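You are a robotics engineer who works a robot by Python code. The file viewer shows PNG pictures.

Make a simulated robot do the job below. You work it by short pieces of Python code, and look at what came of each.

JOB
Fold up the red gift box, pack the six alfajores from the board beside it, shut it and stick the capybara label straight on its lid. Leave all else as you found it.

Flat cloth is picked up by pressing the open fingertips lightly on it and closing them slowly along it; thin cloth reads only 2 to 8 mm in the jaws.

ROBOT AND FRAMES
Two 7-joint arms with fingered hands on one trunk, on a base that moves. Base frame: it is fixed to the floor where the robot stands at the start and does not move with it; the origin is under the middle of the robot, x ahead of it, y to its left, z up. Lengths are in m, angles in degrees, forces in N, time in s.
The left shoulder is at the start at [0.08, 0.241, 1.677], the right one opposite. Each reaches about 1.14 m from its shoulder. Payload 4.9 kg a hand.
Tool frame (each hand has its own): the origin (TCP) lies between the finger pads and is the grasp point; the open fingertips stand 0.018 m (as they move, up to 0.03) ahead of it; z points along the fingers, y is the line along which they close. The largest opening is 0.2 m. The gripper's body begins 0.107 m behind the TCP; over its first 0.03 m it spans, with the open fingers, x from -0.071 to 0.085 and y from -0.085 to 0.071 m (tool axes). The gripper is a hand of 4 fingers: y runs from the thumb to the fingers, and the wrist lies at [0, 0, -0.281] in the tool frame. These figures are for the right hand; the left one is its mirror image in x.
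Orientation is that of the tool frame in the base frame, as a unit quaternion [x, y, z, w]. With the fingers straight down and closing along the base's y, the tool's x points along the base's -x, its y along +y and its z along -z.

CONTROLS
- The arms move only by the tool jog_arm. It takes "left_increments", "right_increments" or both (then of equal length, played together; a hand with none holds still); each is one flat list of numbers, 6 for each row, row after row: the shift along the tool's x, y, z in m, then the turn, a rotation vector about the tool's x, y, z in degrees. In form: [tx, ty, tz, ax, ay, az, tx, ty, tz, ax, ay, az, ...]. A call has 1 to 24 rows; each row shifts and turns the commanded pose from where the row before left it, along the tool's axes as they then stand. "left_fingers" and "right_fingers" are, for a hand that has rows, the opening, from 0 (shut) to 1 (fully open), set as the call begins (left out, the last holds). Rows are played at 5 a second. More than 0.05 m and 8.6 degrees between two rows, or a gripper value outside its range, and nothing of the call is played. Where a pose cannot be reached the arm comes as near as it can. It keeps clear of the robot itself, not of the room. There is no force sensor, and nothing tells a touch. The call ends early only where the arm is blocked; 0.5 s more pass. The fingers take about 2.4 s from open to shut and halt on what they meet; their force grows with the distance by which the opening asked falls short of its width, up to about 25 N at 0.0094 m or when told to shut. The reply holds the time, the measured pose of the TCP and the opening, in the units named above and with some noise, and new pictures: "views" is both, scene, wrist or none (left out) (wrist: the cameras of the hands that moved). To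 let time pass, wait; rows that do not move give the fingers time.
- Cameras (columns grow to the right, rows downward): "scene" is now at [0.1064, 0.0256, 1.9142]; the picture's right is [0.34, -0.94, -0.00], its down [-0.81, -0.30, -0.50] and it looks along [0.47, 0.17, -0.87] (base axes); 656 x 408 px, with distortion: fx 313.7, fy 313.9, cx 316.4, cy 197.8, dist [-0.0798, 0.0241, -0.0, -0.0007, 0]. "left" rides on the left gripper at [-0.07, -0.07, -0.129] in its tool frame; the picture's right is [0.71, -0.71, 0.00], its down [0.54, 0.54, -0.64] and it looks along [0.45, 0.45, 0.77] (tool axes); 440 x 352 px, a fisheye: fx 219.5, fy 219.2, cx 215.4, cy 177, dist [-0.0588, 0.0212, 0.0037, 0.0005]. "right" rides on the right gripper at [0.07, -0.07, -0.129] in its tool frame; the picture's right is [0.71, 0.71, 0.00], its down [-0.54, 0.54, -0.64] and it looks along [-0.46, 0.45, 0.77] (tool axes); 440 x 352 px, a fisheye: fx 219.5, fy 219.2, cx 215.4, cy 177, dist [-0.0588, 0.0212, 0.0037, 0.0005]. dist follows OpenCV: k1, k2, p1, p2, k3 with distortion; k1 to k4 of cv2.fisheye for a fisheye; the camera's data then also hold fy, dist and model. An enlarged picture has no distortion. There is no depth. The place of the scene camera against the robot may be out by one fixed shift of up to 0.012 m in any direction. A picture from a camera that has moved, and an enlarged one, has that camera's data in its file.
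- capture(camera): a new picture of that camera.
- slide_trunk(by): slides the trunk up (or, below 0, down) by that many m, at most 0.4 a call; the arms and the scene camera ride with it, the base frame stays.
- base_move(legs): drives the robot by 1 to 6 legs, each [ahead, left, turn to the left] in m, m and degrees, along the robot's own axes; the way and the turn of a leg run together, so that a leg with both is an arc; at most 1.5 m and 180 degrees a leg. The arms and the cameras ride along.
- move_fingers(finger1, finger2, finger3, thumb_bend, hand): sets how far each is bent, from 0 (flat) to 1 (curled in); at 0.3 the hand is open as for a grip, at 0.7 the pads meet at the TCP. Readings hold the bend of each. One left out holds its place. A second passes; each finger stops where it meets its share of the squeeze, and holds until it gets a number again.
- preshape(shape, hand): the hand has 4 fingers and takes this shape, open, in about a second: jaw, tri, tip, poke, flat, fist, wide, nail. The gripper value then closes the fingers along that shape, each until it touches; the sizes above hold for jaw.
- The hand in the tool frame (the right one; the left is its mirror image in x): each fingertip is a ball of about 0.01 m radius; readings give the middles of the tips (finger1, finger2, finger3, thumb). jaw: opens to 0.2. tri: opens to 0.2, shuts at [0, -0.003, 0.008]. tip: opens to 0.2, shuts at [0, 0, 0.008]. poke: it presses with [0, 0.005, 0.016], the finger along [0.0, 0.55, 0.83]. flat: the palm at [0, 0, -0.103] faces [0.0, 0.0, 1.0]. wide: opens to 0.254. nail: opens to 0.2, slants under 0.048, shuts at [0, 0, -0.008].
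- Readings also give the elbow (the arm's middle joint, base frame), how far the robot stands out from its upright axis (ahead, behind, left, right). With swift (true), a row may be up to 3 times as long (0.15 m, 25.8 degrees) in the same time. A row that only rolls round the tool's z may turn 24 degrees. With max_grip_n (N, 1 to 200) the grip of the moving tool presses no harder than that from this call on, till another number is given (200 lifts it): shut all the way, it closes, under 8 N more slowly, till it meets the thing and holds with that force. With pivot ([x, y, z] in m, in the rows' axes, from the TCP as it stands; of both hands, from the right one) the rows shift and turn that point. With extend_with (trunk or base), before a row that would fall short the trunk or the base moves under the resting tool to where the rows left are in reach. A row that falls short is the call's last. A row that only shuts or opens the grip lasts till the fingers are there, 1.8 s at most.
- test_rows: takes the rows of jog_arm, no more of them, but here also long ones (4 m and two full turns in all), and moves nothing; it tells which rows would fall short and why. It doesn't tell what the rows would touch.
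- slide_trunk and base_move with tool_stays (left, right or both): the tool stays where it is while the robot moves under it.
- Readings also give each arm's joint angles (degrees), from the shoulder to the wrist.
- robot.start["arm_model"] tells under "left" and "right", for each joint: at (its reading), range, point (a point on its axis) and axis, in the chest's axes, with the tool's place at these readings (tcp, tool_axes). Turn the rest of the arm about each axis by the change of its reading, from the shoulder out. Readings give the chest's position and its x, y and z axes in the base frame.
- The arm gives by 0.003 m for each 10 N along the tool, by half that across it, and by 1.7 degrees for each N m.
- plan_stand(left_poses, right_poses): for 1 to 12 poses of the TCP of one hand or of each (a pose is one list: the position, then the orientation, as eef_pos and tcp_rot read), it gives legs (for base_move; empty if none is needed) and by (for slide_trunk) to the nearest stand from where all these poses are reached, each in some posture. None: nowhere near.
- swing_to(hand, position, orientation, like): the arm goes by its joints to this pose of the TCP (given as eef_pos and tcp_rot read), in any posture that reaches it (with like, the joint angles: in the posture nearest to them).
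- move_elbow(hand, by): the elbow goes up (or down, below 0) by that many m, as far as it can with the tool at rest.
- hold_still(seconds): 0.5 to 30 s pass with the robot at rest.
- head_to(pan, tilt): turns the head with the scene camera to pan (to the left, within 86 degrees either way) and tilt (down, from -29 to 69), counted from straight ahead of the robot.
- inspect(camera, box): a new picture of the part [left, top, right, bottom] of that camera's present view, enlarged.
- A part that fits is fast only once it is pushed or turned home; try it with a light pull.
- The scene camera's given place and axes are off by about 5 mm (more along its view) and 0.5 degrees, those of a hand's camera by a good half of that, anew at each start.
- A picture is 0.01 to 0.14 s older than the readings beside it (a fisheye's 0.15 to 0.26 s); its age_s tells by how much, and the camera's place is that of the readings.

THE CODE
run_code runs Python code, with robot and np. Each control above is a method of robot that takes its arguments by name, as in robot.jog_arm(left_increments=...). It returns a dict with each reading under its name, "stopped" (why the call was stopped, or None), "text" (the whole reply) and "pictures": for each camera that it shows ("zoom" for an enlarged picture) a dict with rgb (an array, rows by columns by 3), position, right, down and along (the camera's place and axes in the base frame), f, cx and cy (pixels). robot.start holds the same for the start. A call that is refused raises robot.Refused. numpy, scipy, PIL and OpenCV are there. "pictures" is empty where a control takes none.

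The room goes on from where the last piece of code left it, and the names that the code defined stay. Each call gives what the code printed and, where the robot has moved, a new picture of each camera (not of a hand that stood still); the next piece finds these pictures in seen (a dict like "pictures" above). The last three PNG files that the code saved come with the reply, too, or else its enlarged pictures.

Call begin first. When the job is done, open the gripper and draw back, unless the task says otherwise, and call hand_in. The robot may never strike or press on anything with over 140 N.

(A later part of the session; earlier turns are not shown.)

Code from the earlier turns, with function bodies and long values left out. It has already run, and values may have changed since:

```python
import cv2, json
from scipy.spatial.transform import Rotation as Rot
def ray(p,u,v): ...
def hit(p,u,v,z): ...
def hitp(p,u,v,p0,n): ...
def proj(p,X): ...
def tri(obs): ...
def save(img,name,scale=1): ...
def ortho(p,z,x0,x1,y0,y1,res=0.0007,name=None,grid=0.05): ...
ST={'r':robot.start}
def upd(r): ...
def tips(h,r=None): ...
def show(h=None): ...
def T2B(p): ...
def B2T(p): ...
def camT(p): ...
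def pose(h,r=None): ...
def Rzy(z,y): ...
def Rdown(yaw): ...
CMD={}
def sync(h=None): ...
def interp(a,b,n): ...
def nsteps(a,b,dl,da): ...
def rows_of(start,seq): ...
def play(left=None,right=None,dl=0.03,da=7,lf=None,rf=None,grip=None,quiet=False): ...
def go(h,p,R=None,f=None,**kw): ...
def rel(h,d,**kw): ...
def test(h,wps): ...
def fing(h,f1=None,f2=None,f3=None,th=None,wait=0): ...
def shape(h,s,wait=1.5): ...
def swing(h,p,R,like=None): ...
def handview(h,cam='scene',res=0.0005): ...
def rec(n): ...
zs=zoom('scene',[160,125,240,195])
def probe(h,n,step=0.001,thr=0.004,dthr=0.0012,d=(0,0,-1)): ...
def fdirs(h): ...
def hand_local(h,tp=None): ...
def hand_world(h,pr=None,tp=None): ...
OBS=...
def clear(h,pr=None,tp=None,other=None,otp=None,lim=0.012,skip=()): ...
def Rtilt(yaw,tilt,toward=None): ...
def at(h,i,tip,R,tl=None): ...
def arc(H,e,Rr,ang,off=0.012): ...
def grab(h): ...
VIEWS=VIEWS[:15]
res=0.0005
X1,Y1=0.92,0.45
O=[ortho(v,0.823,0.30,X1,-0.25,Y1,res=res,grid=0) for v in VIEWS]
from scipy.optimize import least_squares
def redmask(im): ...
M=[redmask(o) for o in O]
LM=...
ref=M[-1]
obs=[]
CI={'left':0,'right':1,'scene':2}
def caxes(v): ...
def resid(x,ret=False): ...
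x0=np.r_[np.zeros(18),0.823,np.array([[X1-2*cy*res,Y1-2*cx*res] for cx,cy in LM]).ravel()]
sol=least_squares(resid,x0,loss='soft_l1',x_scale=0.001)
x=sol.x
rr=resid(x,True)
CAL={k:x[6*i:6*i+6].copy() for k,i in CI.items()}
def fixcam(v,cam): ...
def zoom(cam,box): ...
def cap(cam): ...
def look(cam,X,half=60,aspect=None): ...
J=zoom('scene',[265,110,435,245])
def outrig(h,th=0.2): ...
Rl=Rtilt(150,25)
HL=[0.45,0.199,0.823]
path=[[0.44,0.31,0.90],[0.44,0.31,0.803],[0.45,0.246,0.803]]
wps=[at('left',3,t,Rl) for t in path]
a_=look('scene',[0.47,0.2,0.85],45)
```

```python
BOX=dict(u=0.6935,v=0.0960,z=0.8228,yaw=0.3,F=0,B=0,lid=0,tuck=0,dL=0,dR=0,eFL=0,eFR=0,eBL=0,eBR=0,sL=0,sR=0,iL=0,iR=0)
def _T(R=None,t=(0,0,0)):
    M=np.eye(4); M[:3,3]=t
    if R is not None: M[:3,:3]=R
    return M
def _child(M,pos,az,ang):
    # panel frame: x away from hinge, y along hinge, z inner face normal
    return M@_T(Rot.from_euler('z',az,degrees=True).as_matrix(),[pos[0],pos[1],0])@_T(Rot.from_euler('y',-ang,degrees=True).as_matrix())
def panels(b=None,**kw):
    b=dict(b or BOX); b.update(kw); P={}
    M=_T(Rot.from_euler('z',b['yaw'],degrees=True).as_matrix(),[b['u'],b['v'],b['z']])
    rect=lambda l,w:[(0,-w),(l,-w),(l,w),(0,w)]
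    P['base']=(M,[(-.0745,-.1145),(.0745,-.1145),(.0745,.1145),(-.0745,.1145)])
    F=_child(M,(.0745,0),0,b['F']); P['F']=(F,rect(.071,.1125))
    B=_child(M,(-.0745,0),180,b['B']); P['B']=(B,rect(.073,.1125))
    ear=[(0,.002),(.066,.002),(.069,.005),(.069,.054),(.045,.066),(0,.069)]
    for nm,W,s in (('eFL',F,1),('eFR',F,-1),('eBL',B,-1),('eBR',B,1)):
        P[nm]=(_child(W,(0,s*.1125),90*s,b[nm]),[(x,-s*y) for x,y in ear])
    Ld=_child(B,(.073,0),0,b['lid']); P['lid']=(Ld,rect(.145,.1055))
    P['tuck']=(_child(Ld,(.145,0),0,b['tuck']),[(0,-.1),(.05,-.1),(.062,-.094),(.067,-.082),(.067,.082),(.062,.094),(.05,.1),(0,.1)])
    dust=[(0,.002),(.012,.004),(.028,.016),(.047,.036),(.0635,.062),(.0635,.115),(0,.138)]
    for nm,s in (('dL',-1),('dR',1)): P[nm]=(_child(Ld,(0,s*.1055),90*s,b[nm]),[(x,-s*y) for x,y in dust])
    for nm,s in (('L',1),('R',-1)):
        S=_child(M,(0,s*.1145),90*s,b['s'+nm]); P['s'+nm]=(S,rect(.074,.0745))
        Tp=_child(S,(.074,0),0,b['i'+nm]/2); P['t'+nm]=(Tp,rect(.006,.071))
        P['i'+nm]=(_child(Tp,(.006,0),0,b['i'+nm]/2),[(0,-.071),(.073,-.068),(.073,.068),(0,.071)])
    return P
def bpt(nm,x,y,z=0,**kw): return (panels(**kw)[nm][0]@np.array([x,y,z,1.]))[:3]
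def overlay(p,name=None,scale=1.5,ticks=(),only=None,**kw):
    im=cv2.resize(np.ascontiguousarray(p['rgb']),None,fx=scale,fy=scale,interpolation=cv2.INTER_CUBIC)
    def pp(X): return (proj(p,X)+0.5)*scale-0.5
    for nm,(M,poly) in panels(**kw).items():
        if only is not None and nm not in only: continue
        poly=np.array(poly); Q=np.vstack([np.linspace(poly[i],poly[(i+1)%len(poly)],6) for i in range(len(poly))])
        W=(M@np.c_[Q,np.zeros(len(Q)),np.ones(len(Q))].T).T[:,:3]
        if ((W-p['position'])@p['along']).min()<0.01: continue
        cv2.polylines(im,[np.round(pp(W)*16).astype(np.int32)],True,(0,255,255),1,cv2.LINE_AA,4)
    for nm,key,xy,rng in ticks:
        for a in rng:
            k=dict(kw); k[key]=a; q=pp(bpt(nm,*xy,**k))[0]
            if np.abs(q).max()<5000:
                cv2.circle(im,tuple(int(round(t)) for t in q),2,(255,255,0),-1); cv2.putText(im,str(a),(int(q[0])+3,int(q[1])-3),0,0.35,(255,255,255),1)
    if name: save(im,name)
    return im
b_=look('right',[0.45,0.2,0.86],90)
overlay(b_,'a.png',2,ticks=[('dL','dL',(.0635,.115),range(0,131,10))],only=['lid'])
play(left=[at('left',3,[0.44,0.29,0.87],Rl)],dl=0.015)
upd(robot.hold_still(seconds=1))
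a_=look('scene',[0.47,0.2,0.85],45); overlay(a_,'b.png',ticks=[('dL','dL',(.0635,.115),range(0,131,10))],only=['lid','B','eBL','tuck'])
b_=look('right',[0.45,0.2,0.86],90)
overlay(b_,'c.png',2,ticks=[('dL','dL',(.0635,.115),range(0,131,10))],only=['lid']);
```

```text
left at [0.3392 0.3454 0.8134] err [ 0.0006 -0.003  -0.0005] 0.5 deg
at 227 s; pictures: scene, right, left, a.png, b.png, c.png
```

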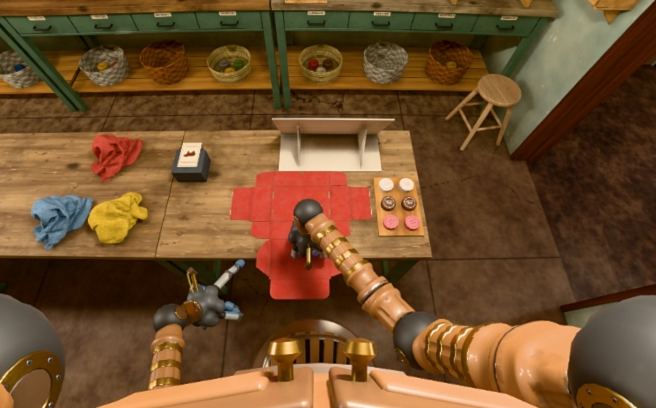

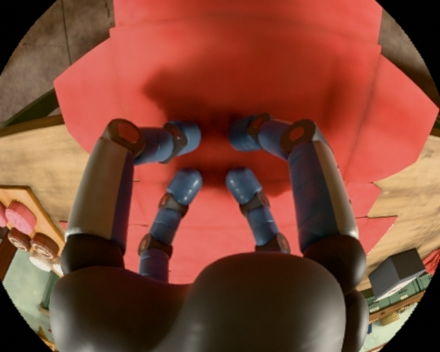

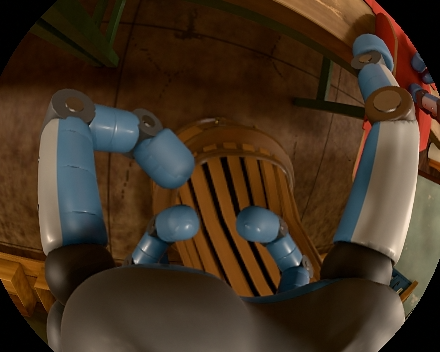

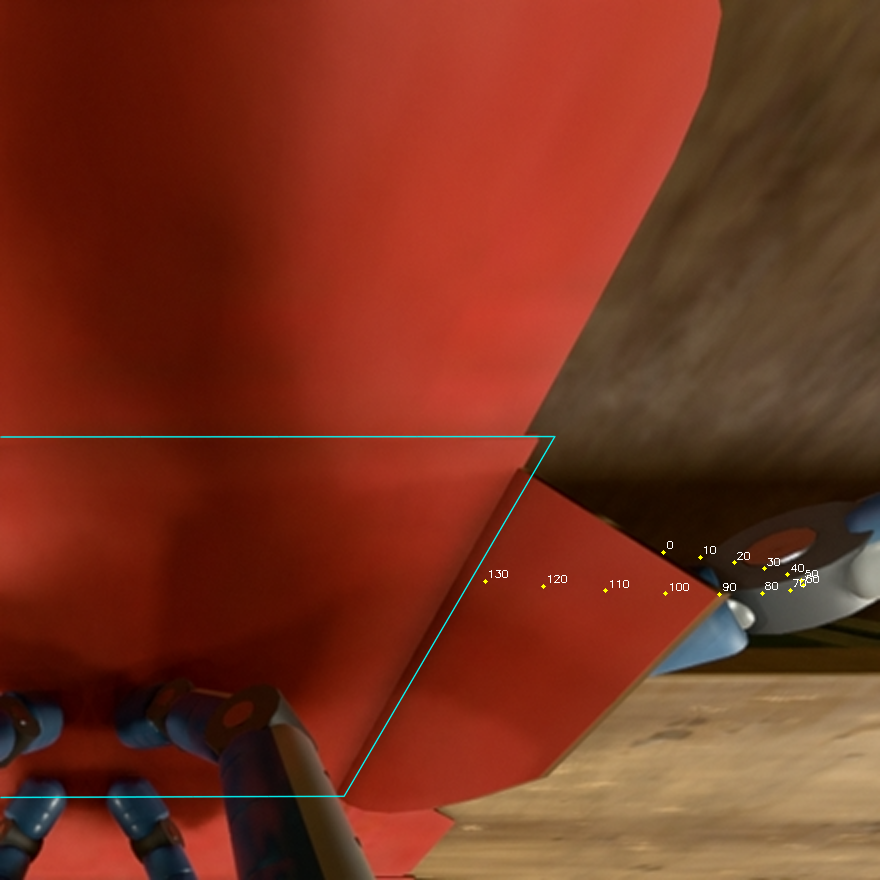

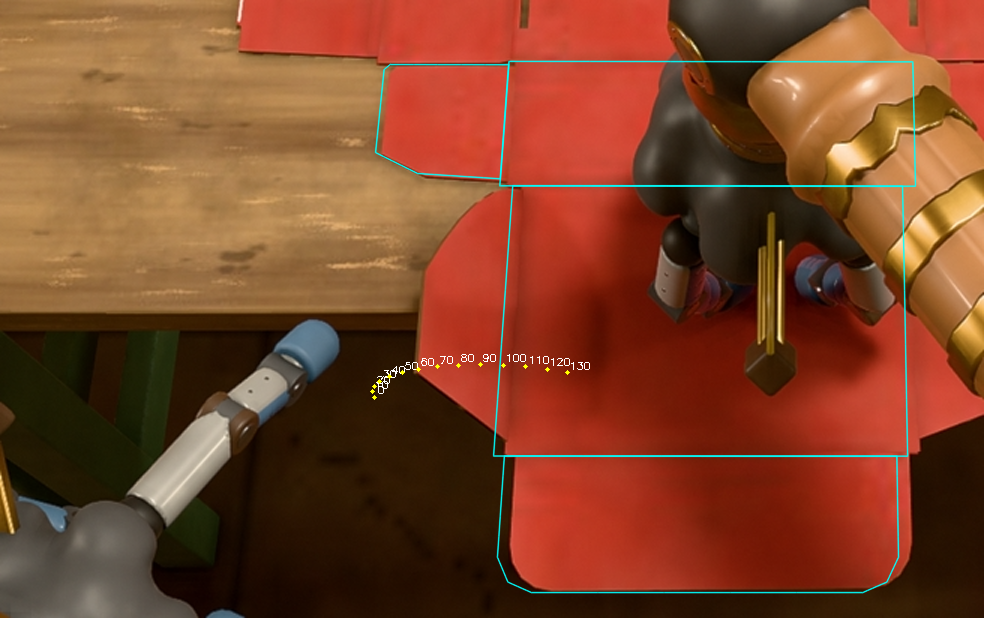

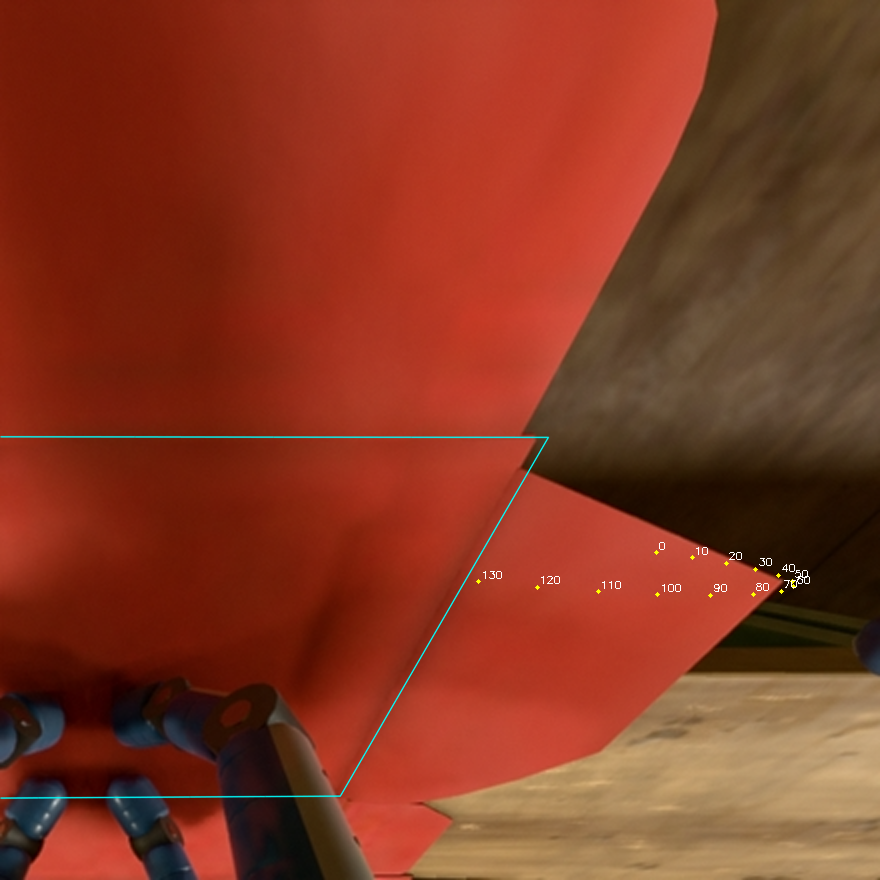

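```python
BOX.update(u=0.6935,v=0.0960,yaw=0.9)
HL=[0.45,0.197,0.823]
play(left=[at('left',3,arc(HL,[0,1,0],0.045,a),Rl) for a in range(50,136,8)],dl=0.012)
b_=look('right',[0.45,0.2,0.86],90)
overlay(b_,'a.png',2,ticks=[('dL','dL',(.0635,.115),range(60,151,10))],only=['lid'])
play(left=[at('left',3,arc(HL,[0,1,0],0.045,a),Rl) for a in (110,90)]+[at('left',3,[0.44,0.27,0.88],Rl)],dl=0.015)
b_=look('right',[0.45,0.2,0.86],90)
i1=overlay(b_,None,1.5,ticks=[('dL','dL',(.0635,.115),range(60,151,10))],only=['lid'])
upd(robot.hold_still(seconds=20))
b_=look('right',[0.45,0.2,0.86],90)
i2=overlay(b_,None,1.5,ticks=[('dL','dL',(.0635,.115),range(60,151,10))],only=['lid'])
save(np.hstack([i1,i2]),'b.png')
```

```text
left at [0.3468 0.2341 0.8059] err [-0.0001 -0.0034  0.0004] 0.7 deg
left at [0.3366 0.3277 0.8201] err [-0.0004 -0.0025 -0.0002] 0.7 deg
at 253 s; pictures: scene, right, left, a.png, b.png
```

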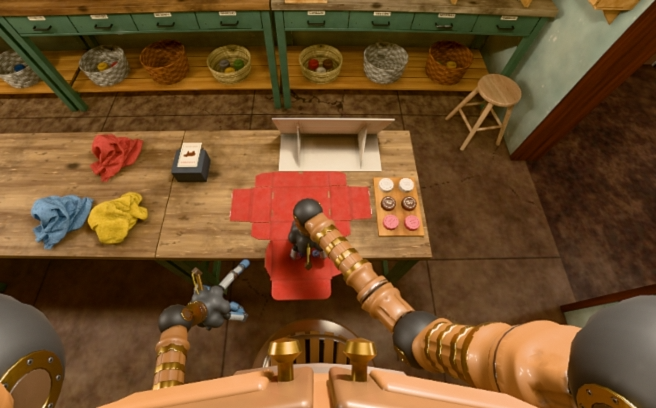

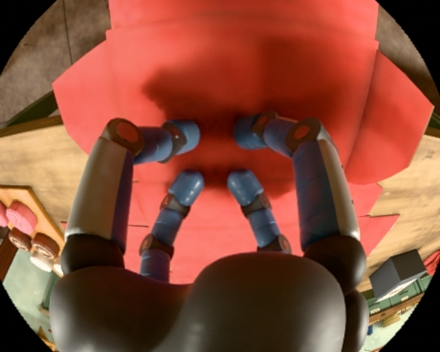

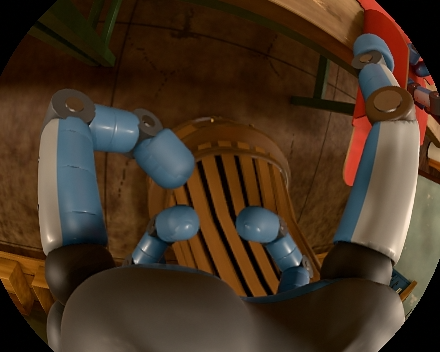

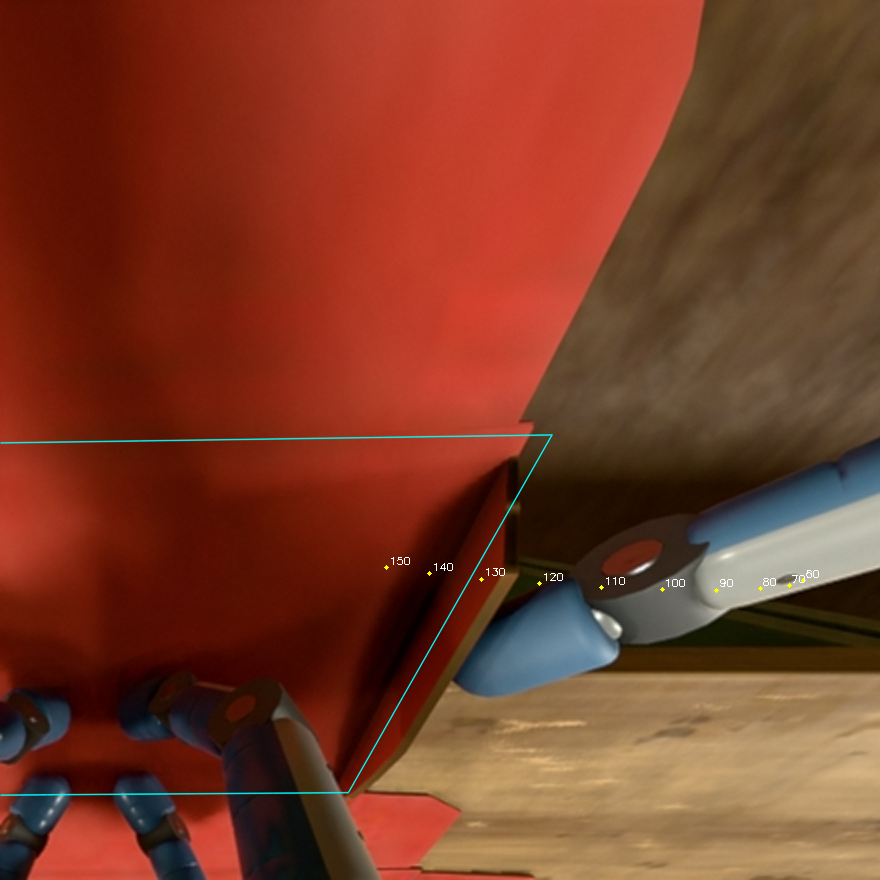

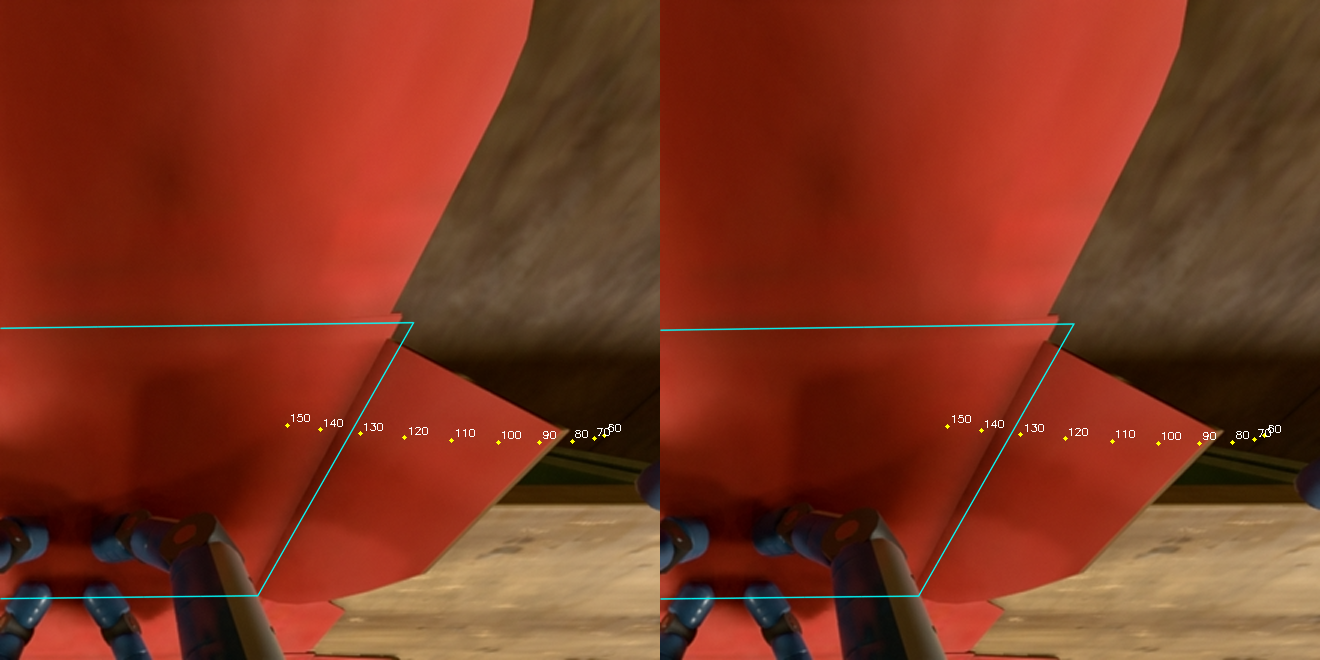

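```python
go('left',[0.36,0.45,0.95],Rtilt(135,20))
L=cap('left'); im=cv2.resize(np.ascontiguousarray(L['rgb']),None,fx=2.5,fy=2.5)
c0=B2T([ST['r']['robot x, y, heading'][0],ST['r']['robot x, y, heading'][1],0])
for r_,z,col in ((0.3,0.05,(255,255,0)),(0.15,0.82,(0,255,0)),(0.2,0.82,(0,255,255)),(0.25,0.82,(255,0,255))):
    an=np.radians(np.arange(-90,180,3)); X=c0+np.c_[r_*np.cos(an),r_*np.sin(an),np.full(len(an),z)]
    for q in proj(L,X): cv2.circle(im,(int(q[0]*2.5),int(q[1]*2.5)),2,col,-1)
save(im,'a.png'); print(c0)
```

```text
left at [0.3588 0.4463 0.9503] err [-0.0012 -0.0037  0.0003] 0.8 deg
[0.0412 0.0377 0.    ]
at 255 s; pictures: scene, left, a.png
```

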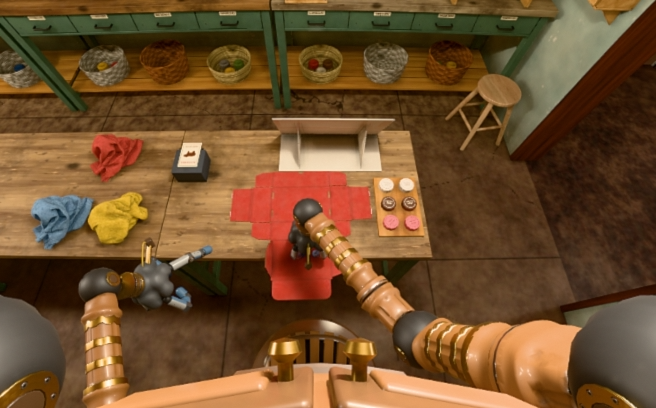

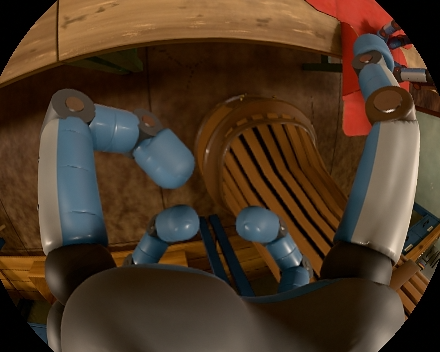

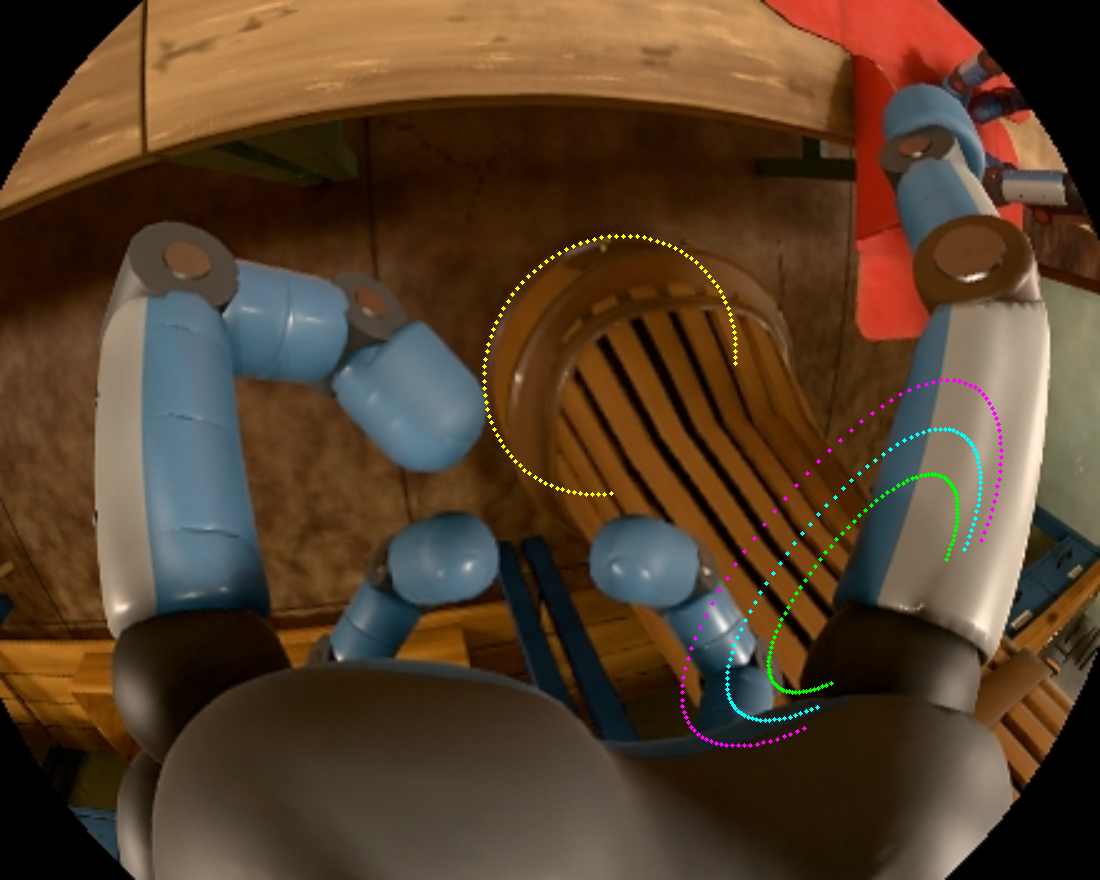

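```python
rel('right',[0,0,0.05],quiet=True); go('right',[0.58,0.085,0.93],quiet=True)
fing('right',.46,.46,.46,.46,wait=0.7); print(ST['r']['right_fingertips'])
go('right',[0.622,0.095,0.90],quiet=True); go('right',[0.622,0.095,0.85],quiet=True); go('right',[0.622,0.095,0.838],dl=0.004)
print(tips('right'))
go('right',[0.557,0.135,0.838],Rdown(44),dl=0.008)
print(tips('right'))
S=zoom('scene',[205,160,385,320])
ortho(S,0.8235,0.25,0.88,-0.2,0.45,res=0.0006,name='a.png');
```

```text
[[0.0689, -0.0006, 0.0082], [0.0001, 0.0692, 0.0073], [-0.0692, -0.0002, 0.0088], [-0.0001, -0.0701, 0.0084]]
right at [0.6182 0.0961 0.8425] err [-0.0038  0.0011  0.0045] 0.4 deg
[[0.5689 0.1443 0.8344]
 [0.6669 0.1453 0.8356]
 [0.6671 0.0466 0.835 ]
 [0.5689 0.0463 0.8337]]
right at [0.5543 0.1346 0.842 ] err [-0.0027 -0.0004  0.004 ] 0.6 deg
[[0.5071 0.1871 0.8345]
 [0.6038 0.1828 0.8349]
 [0.6036 0.0853 0.8341]
 [0.5043 0.0855 0.833 ]]
at 264 s; pictures: scene, right, a.png
```

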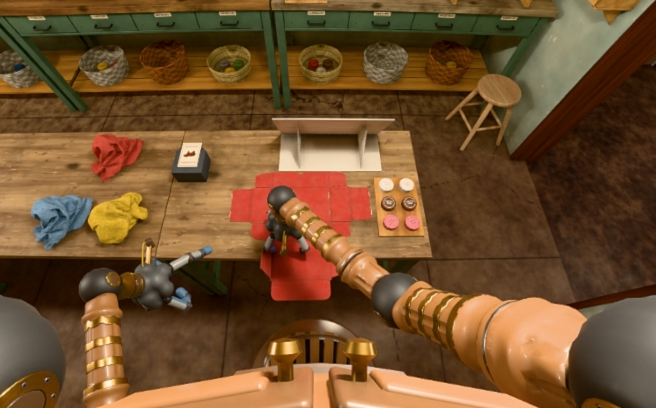

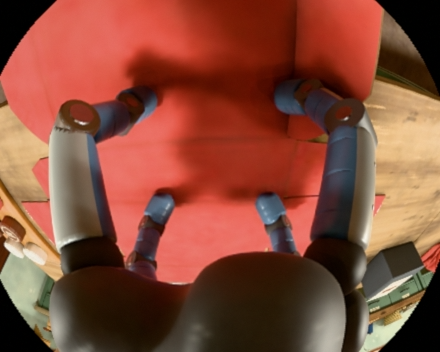

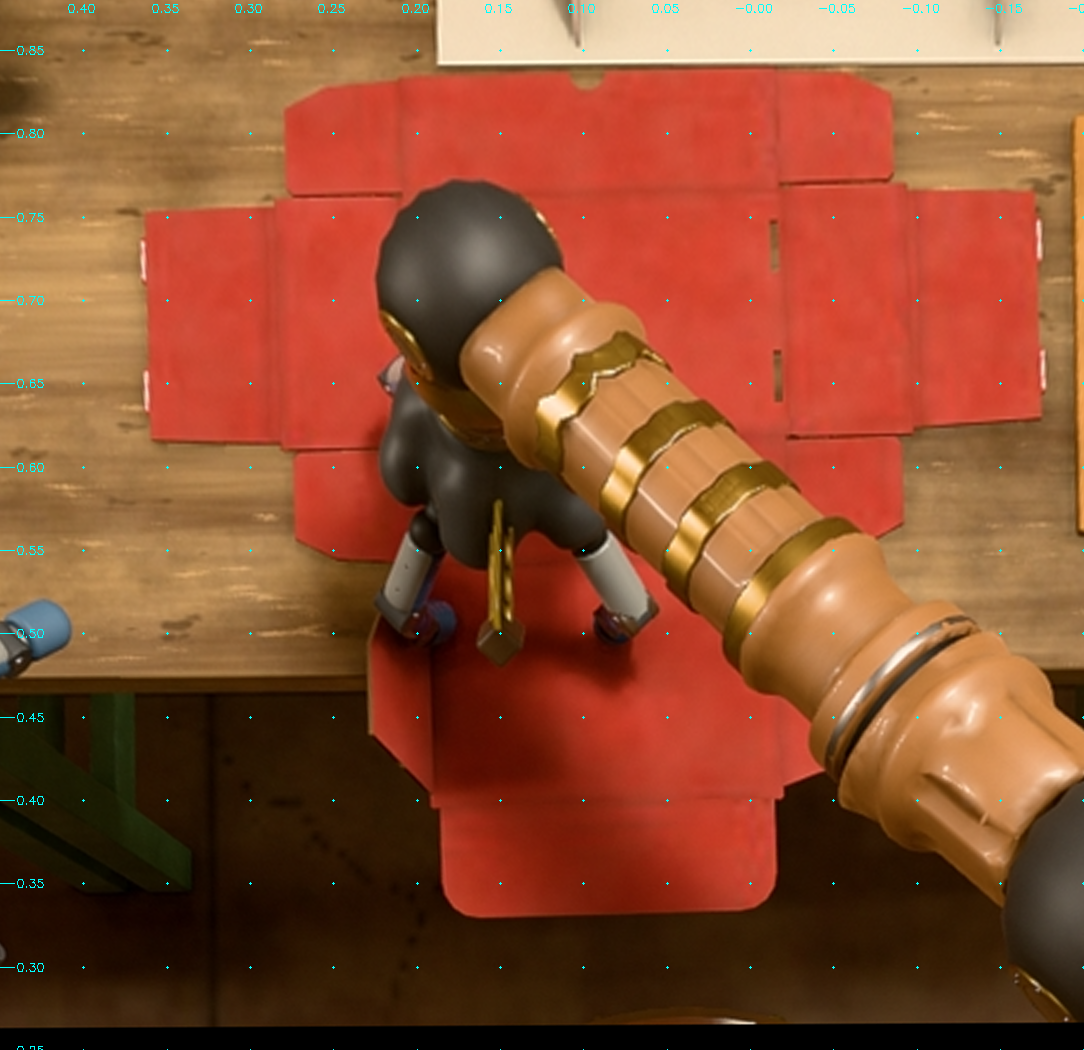

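```python
go('right',[0.575,0.12,0.86],quiet=True); go('right',[0.66,0.095,0.92],Rdown(45),quiet=True)
fing('right',.28,.28,.28,.28,wait=0.7); print(ST['r']['right_fingertips'])
go('right',[0.66,0.095,0.85],quiet=True); go('right',[0.66,0.095,0.836],dl=0.004)
print(tips('right'))
go('right',[0.635,0.11,0.836],dl=0.005)
print(tips('right'))
S=zoom('scene',[205,160,385,320])
ortho(S,0.8235,0.25,0.88,-0.2,0.45,res=0.0006,name='a.png');
```

```text
[[0.1114, 0.0001, 0.0068], [0.0002, 0.1082, 0.0075], [-0.1115, 0.0002, 0.0069], [0.0003, -0.1123, 0.0066]]
right at [0.6575 0.0947 0.8386] err [-0.0025 -0.0003  0.0026] 0.3 deg
[[0.5771 0.174  0.8313]
 [0.7361 0.1742 0.8334]
 [0.7385 0.0148 0.8311]
 [0.5783 0.0151 0.8317]]
right at [0.6323 0.1096 0.8377] err [-0.0027 -0.0004  0.0017] 0.3 deg
[[0.5519 0.1889 0.8304]
 [0.711  0.1891 0.8325]
 [0.7133 0.0297 0.8302]
 [0.5519 0.0285 0.8315]]
at 273 s; pictures: scene, right, a.png
```

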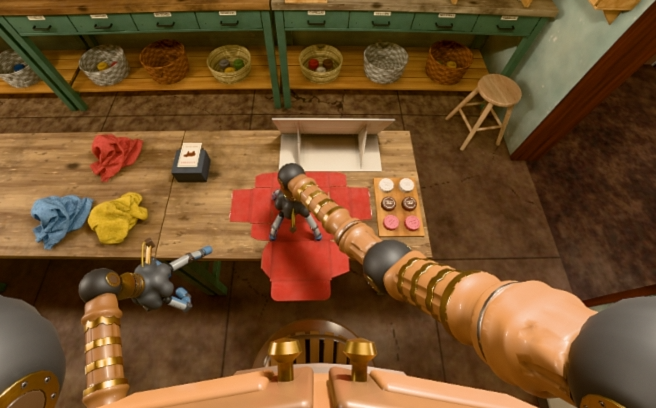

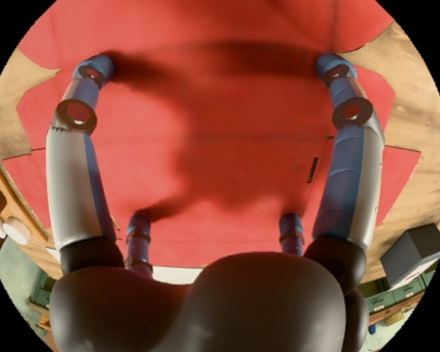

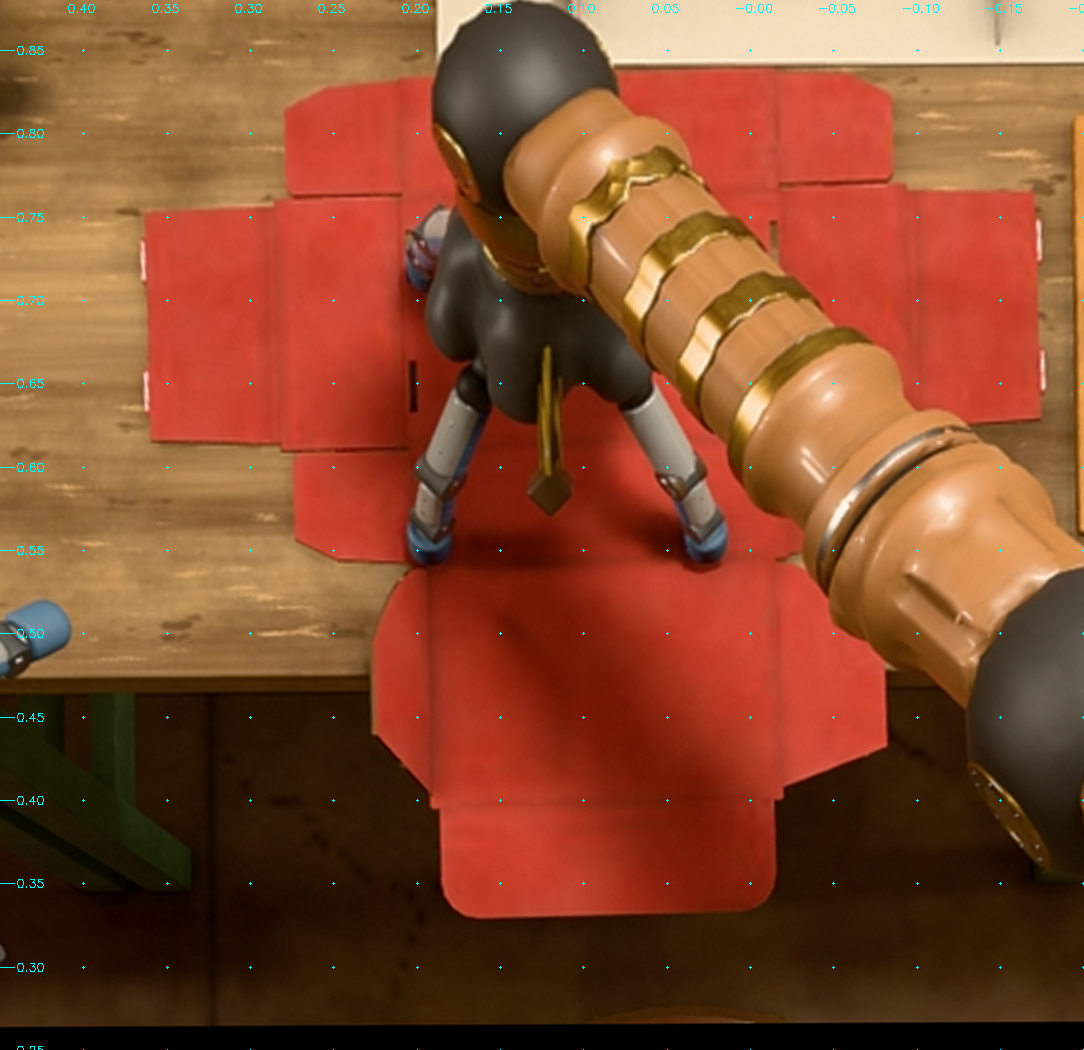

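```python
go('right',[0.635,0.11,0.85],quiet=True); go('right',[0.665,0.095,0.85],quiet=True); go('right',[0.665,0.095,0.839],dl=0.004)
probe('right',8,thr=0.005,dthr=0.003)
rel('right',[-0.025,0.015,0],dl=0.005)
print(tips('right'))
S=zoom('scene',[205,160,385,320])
ortho(S,0.8235,0.25,0.88,-0.2,0.45,res=0.0008,name='a.png');
```

```text
right at [0.6617 0.095  0.8437] err [-0.0033 -0.      0.0047] 0.4 deg
cmd [0.665 0.095 0.838] lag 0.0033 tips z [0.8349 0.8363 0.8337 0.8334] dtip [0. 0. 0. 0.]
cmd [0.665 0.095 0.837] lag 0.0038 tips z [0.8344 0.8358 0.8332 0.8329] dtip [0. 0. 0. 0.]
cmd [0.665 0.095 0.836] lag 0.0044 tips z [0.834  0.8354 0.8328 0.8325] dtip [0. 0. 0. 0.]
cmd [0.665 0.095 0.835] lag 0.0034 tips z [0.8321 0.8332 0.8309 0.8307] dtip [0.0016 0.     0.     0.    ]
cmd [0.665 0.095 0.834] lag 0.0041 tips z [0.8315 0.8309 0.832  0.8305] dtip [0.0021 0.0024 0.0018 0.    ]
cmd [0.665 0.095 0.833] lag 0.0052 tips z [0.8314 0.8313 0.8322 0.8314] dtip [0.0015 0.0024 0.0018 0.0014]
right at [0.6384 0.1095 0.8389] err [-0.0016 -0.0005  0.0059] 0.4 deg
[[0.5557 0.1877 0.832 ]
 [0.716  0.1882 0.8318]
 [0.718  0.0291 0.8329]
 [0.5609 0.0309 0.8321]]
at 280 s; pictures: scene, right, a.png
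```

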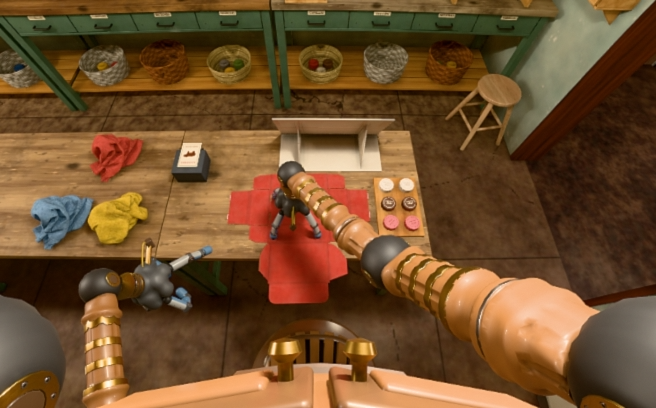

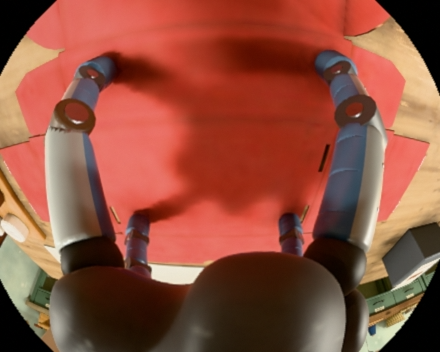

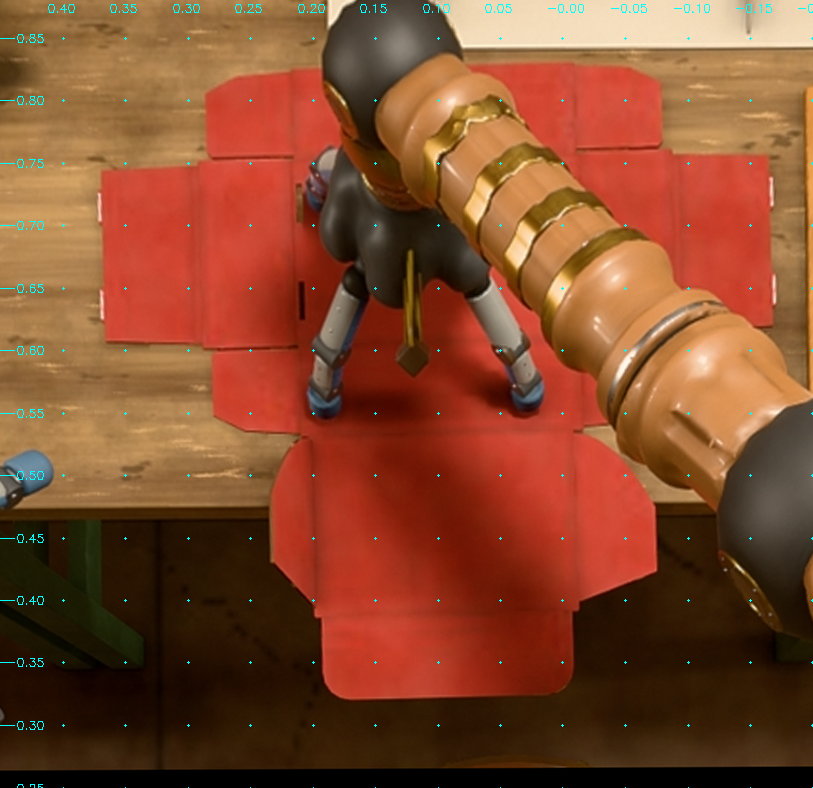

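```python
def resid2(x):
    r_=resid(x); r_[-1]=(x[18]-0.8217)/0.0003; return r_
x=least_squares(resid2,x,loss='soft_l1',x_scale=0.001).x
CAL={k:x[6*i:6*i+6].copy() for k,i in CI.items()}; print(x[18],CAL)
BOX['z']=0.821; OBS['table']=([0.478,-0.38,0.77],[1.07,2,0.820])
rel('right',[0,0,-0.002],quiet=True)
go('right',CMD['right'][0]+[-0.04,0.025,0],Rdown(44),dl=0.004)
print(tips('right'))
def findpose(cam_imgs,guess=None,show_=True):
    """fit u,v,yaw from the four slots"""
    pts=[];mod=[]
    for p in cam_imgs:
        for sx in (-1,1):
            for sy in (-1,1):
                c=bpt('base',sx*0.0395,sy*0.109); w=0.035; r_=0.0005
                im=ortho(p,0.8215,c[0]-w,c[0]+w,c[1]-w,c[1]+w,res=r_,grid=0); m=redmask(im)
                T=np.ones((90,26),np.float32); T[14:76,8:18]=0; T=cv2.GaussianBlur(T,(0,0),2)
                Rm=cv2.matchTemplate(m,T,cv2.TM_CCOEFF_NORMED); _,mx,_,loc=cv2.minMaxLoc(Rm)
                if mx>0.7: pts.append([c[0]+w-(loc[1]+44.5)*r_,c[1]+w-(loc[0]+12.5)*r_]); mod.append([sx*0.0395,sy*0.109])
    pts=np.array(pts);mod=np.array(mod)
    if len(pts)<2: print('few slots',pts); return
    f=lambda q:(mod@np.array([[np.cos(q[2]),np.sin(q[2])],[-np.sin(q[2]),np.cos(q[2])]])+q[:2]-pts).ravel()
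    s=least_squares(f,[BOX['u'],BOX['v'],np.radians(BOX['yaw'])],loss='soft_l1',f_scale=0.001)
    BOX.update(u=s.x[0],v=s.x[1],yaw=np.degrees(s.x[2])); print('box',s.x[:2],'yaw %.2f'%BOX['yaw'],len(pts),'res',np.abs(s.fun).max().round(4))
S=zoom('scene',[205,160,385,320])
ortho(S,0.8215,0.25,0.88,-0.2,0.45,res=0.0008,name='a.png');
```

```text
0.8217017864521499 {'left': array([-0.0025,  0.001 ,  0.0047, -0.0045,  0.0024, -0.0042]), 'right': array([-0.0008,  0.001 , -0.0056,  0.0043,  0.0036,  0.0023]), 'scene': array([ 0.0037, -0.0072,  0.0131, -0.0109,  0.0003, -0.0078])}
right at [0.6001 0.135  0.8364] err [ 0.0001 -0.      0.0054] 0.6 deg
[[0.517  0.2216 0.8332]
 [0.6843 0.2164 0.8305]
 [0.6789 0.0536 0.8298]
 [0.5179 0.0546 0.8304]]
at 284 s; pictures: scene, right, a.png
```

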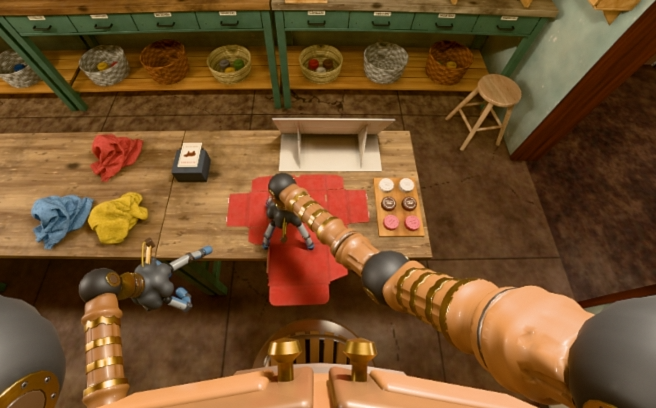

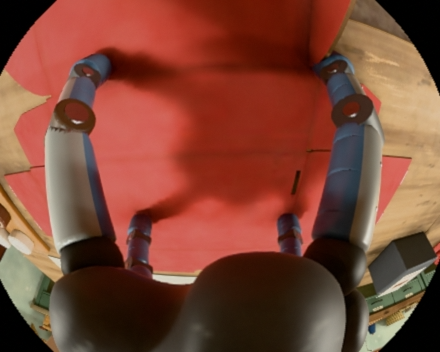

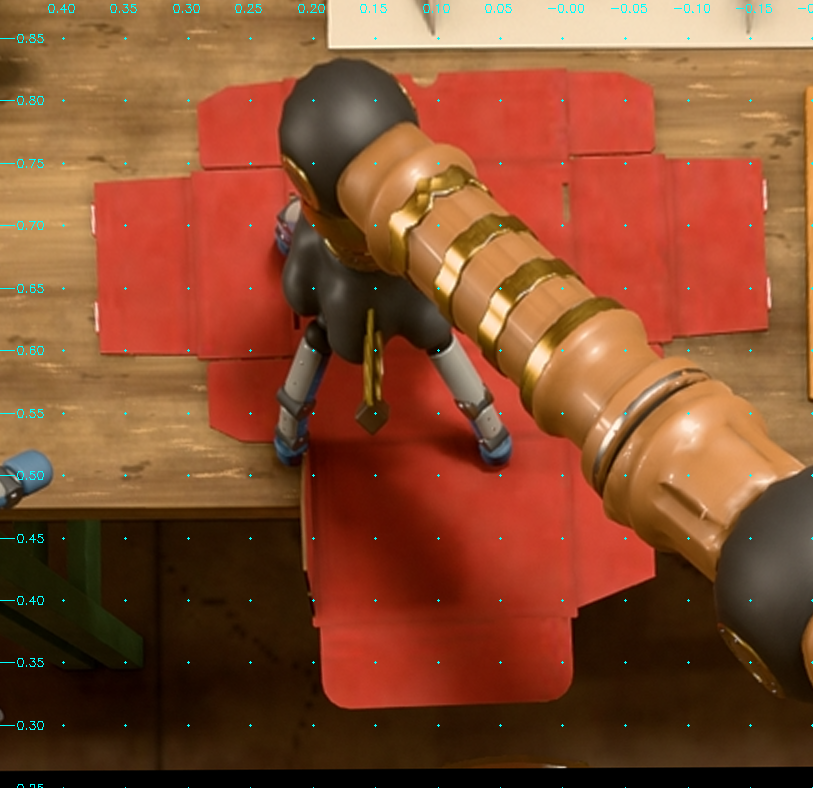

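```python
go('right',CMD['right'][0]+[0.0,0.0,0.006],quiet=True); go('right',CMD['right'][0]+[0.03,0.005,0.01],quiet=True,dl=0.008)
go('right',[0.66,0.10,0.97],Rdown(45),quiet=True); go('right',[0.62,-0.2,1.0],quiet=True)
BOX.update(u=0.677,v=0.108,yaw=2.0)
S=zoom('scene',[215,160,385,320]); findpose([S])
overlay(S,'a.png',2,dL=78)
a_=look('scene',[0.47,0.2,0.85],40); overlay(a_,'b.png',ticks=[('dL','dL',(.0635,.115),range(0,131,10))],only=['lid','B','eBL','tuck']);
```

```text
box [0.6739 0.1045] yaw 2.72 4 res 0.001
at 291 s; pictures: scene, right, a.png, b.png
```

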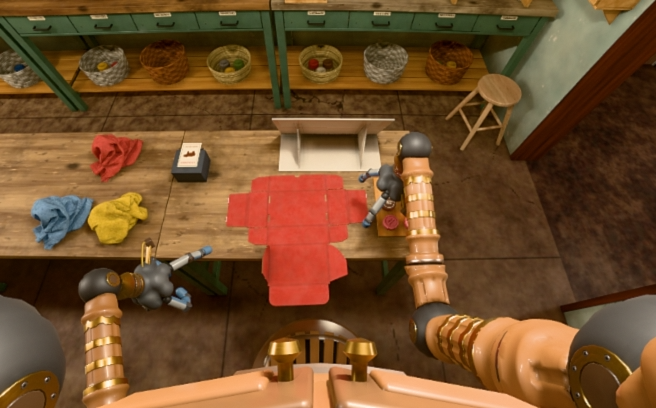

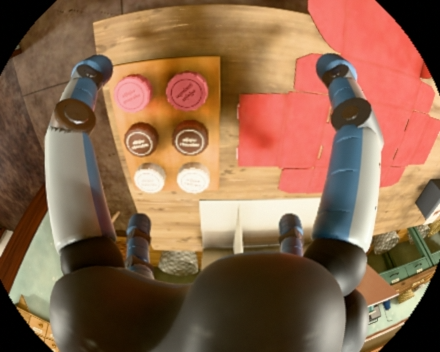

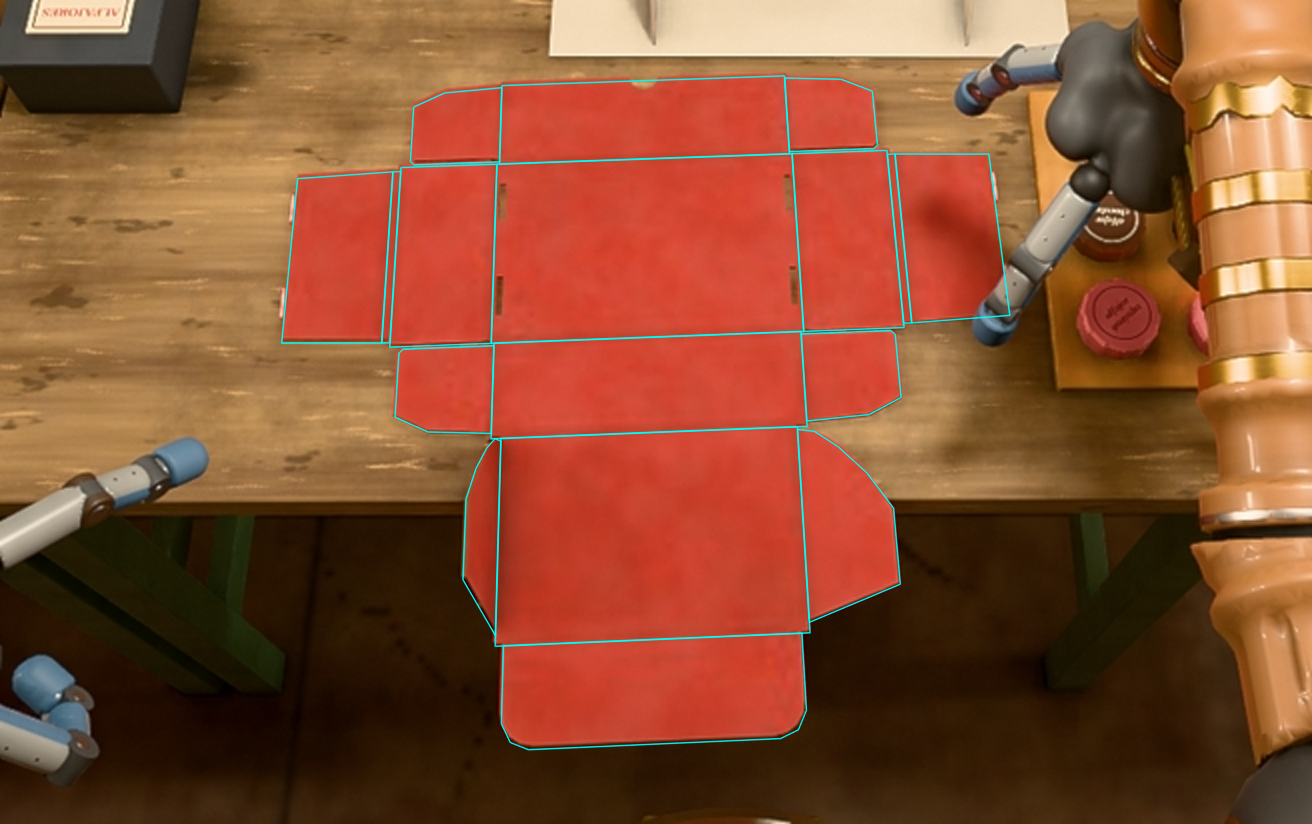

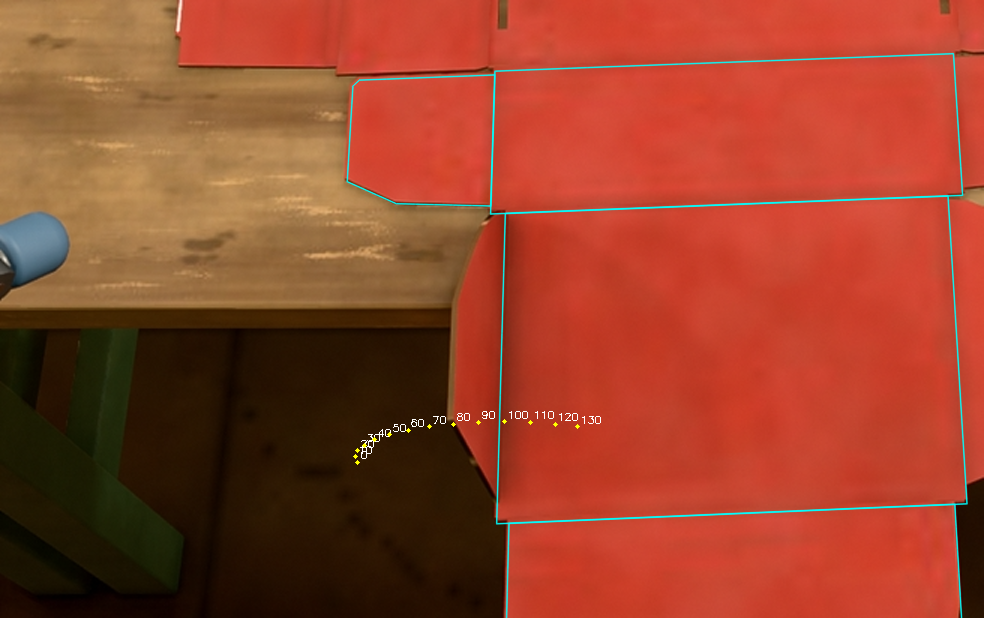

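```python
BOX['dL']=80
g=bpt('dL',0.042,0.09); print(g)
go('left',[0.42,0.36,0.98],Rdown(90),quiet=True)
shape('left','tip',1.5)
go('left',[g[0],g[1],0.96],f=0.3,quiet=True); upd(robot.hold_still(seconds=1))
go('left',[g[0],g[1],g[2]+0.008],dl=0.015)
go('left',CMD['left'][0],f=0.0,grip=8,quiet=True); upd(robot.hold_still(seconds=1)); show('left')
g2=bpt('dL',0.042,0.09,u=0.615,v=0.145,yaw=0)
go('left',g2+[0,0,0.009],Rdown(87.3),dl=0.006)
BOX.update(u=0.615,v=0.145,yaw=0)
S=zoom('scene',[205,165,385,330]); findpose([S])
overlay(S,'a.png',2);
```

```text
[0.4313 0.2059 0.8624]
left at [0.4311 0.2016 0.871 ] err [-0.0002 -0.0044  0.0006] 0.2 deg
left p [0.4309 0.2017 0.8713] z [ 0.004  0.    -1.   ] y [-0.002  1.     0.   ] gap 0.0001 bend [0.25, 0.7, 0.25, 0.7] q [-40.6, -18.5, 18.2, 101.2, 5.5, -83.3, 112.9]
left at [0.3773 0.2554 0.8721] err [-0.0002 -0.0024  0.0007] 0.6 deg
box [0.6151 0.1465] yaw 1.22 4 res 0.0008
at 307 s; pictures: scene, left, a.png
```

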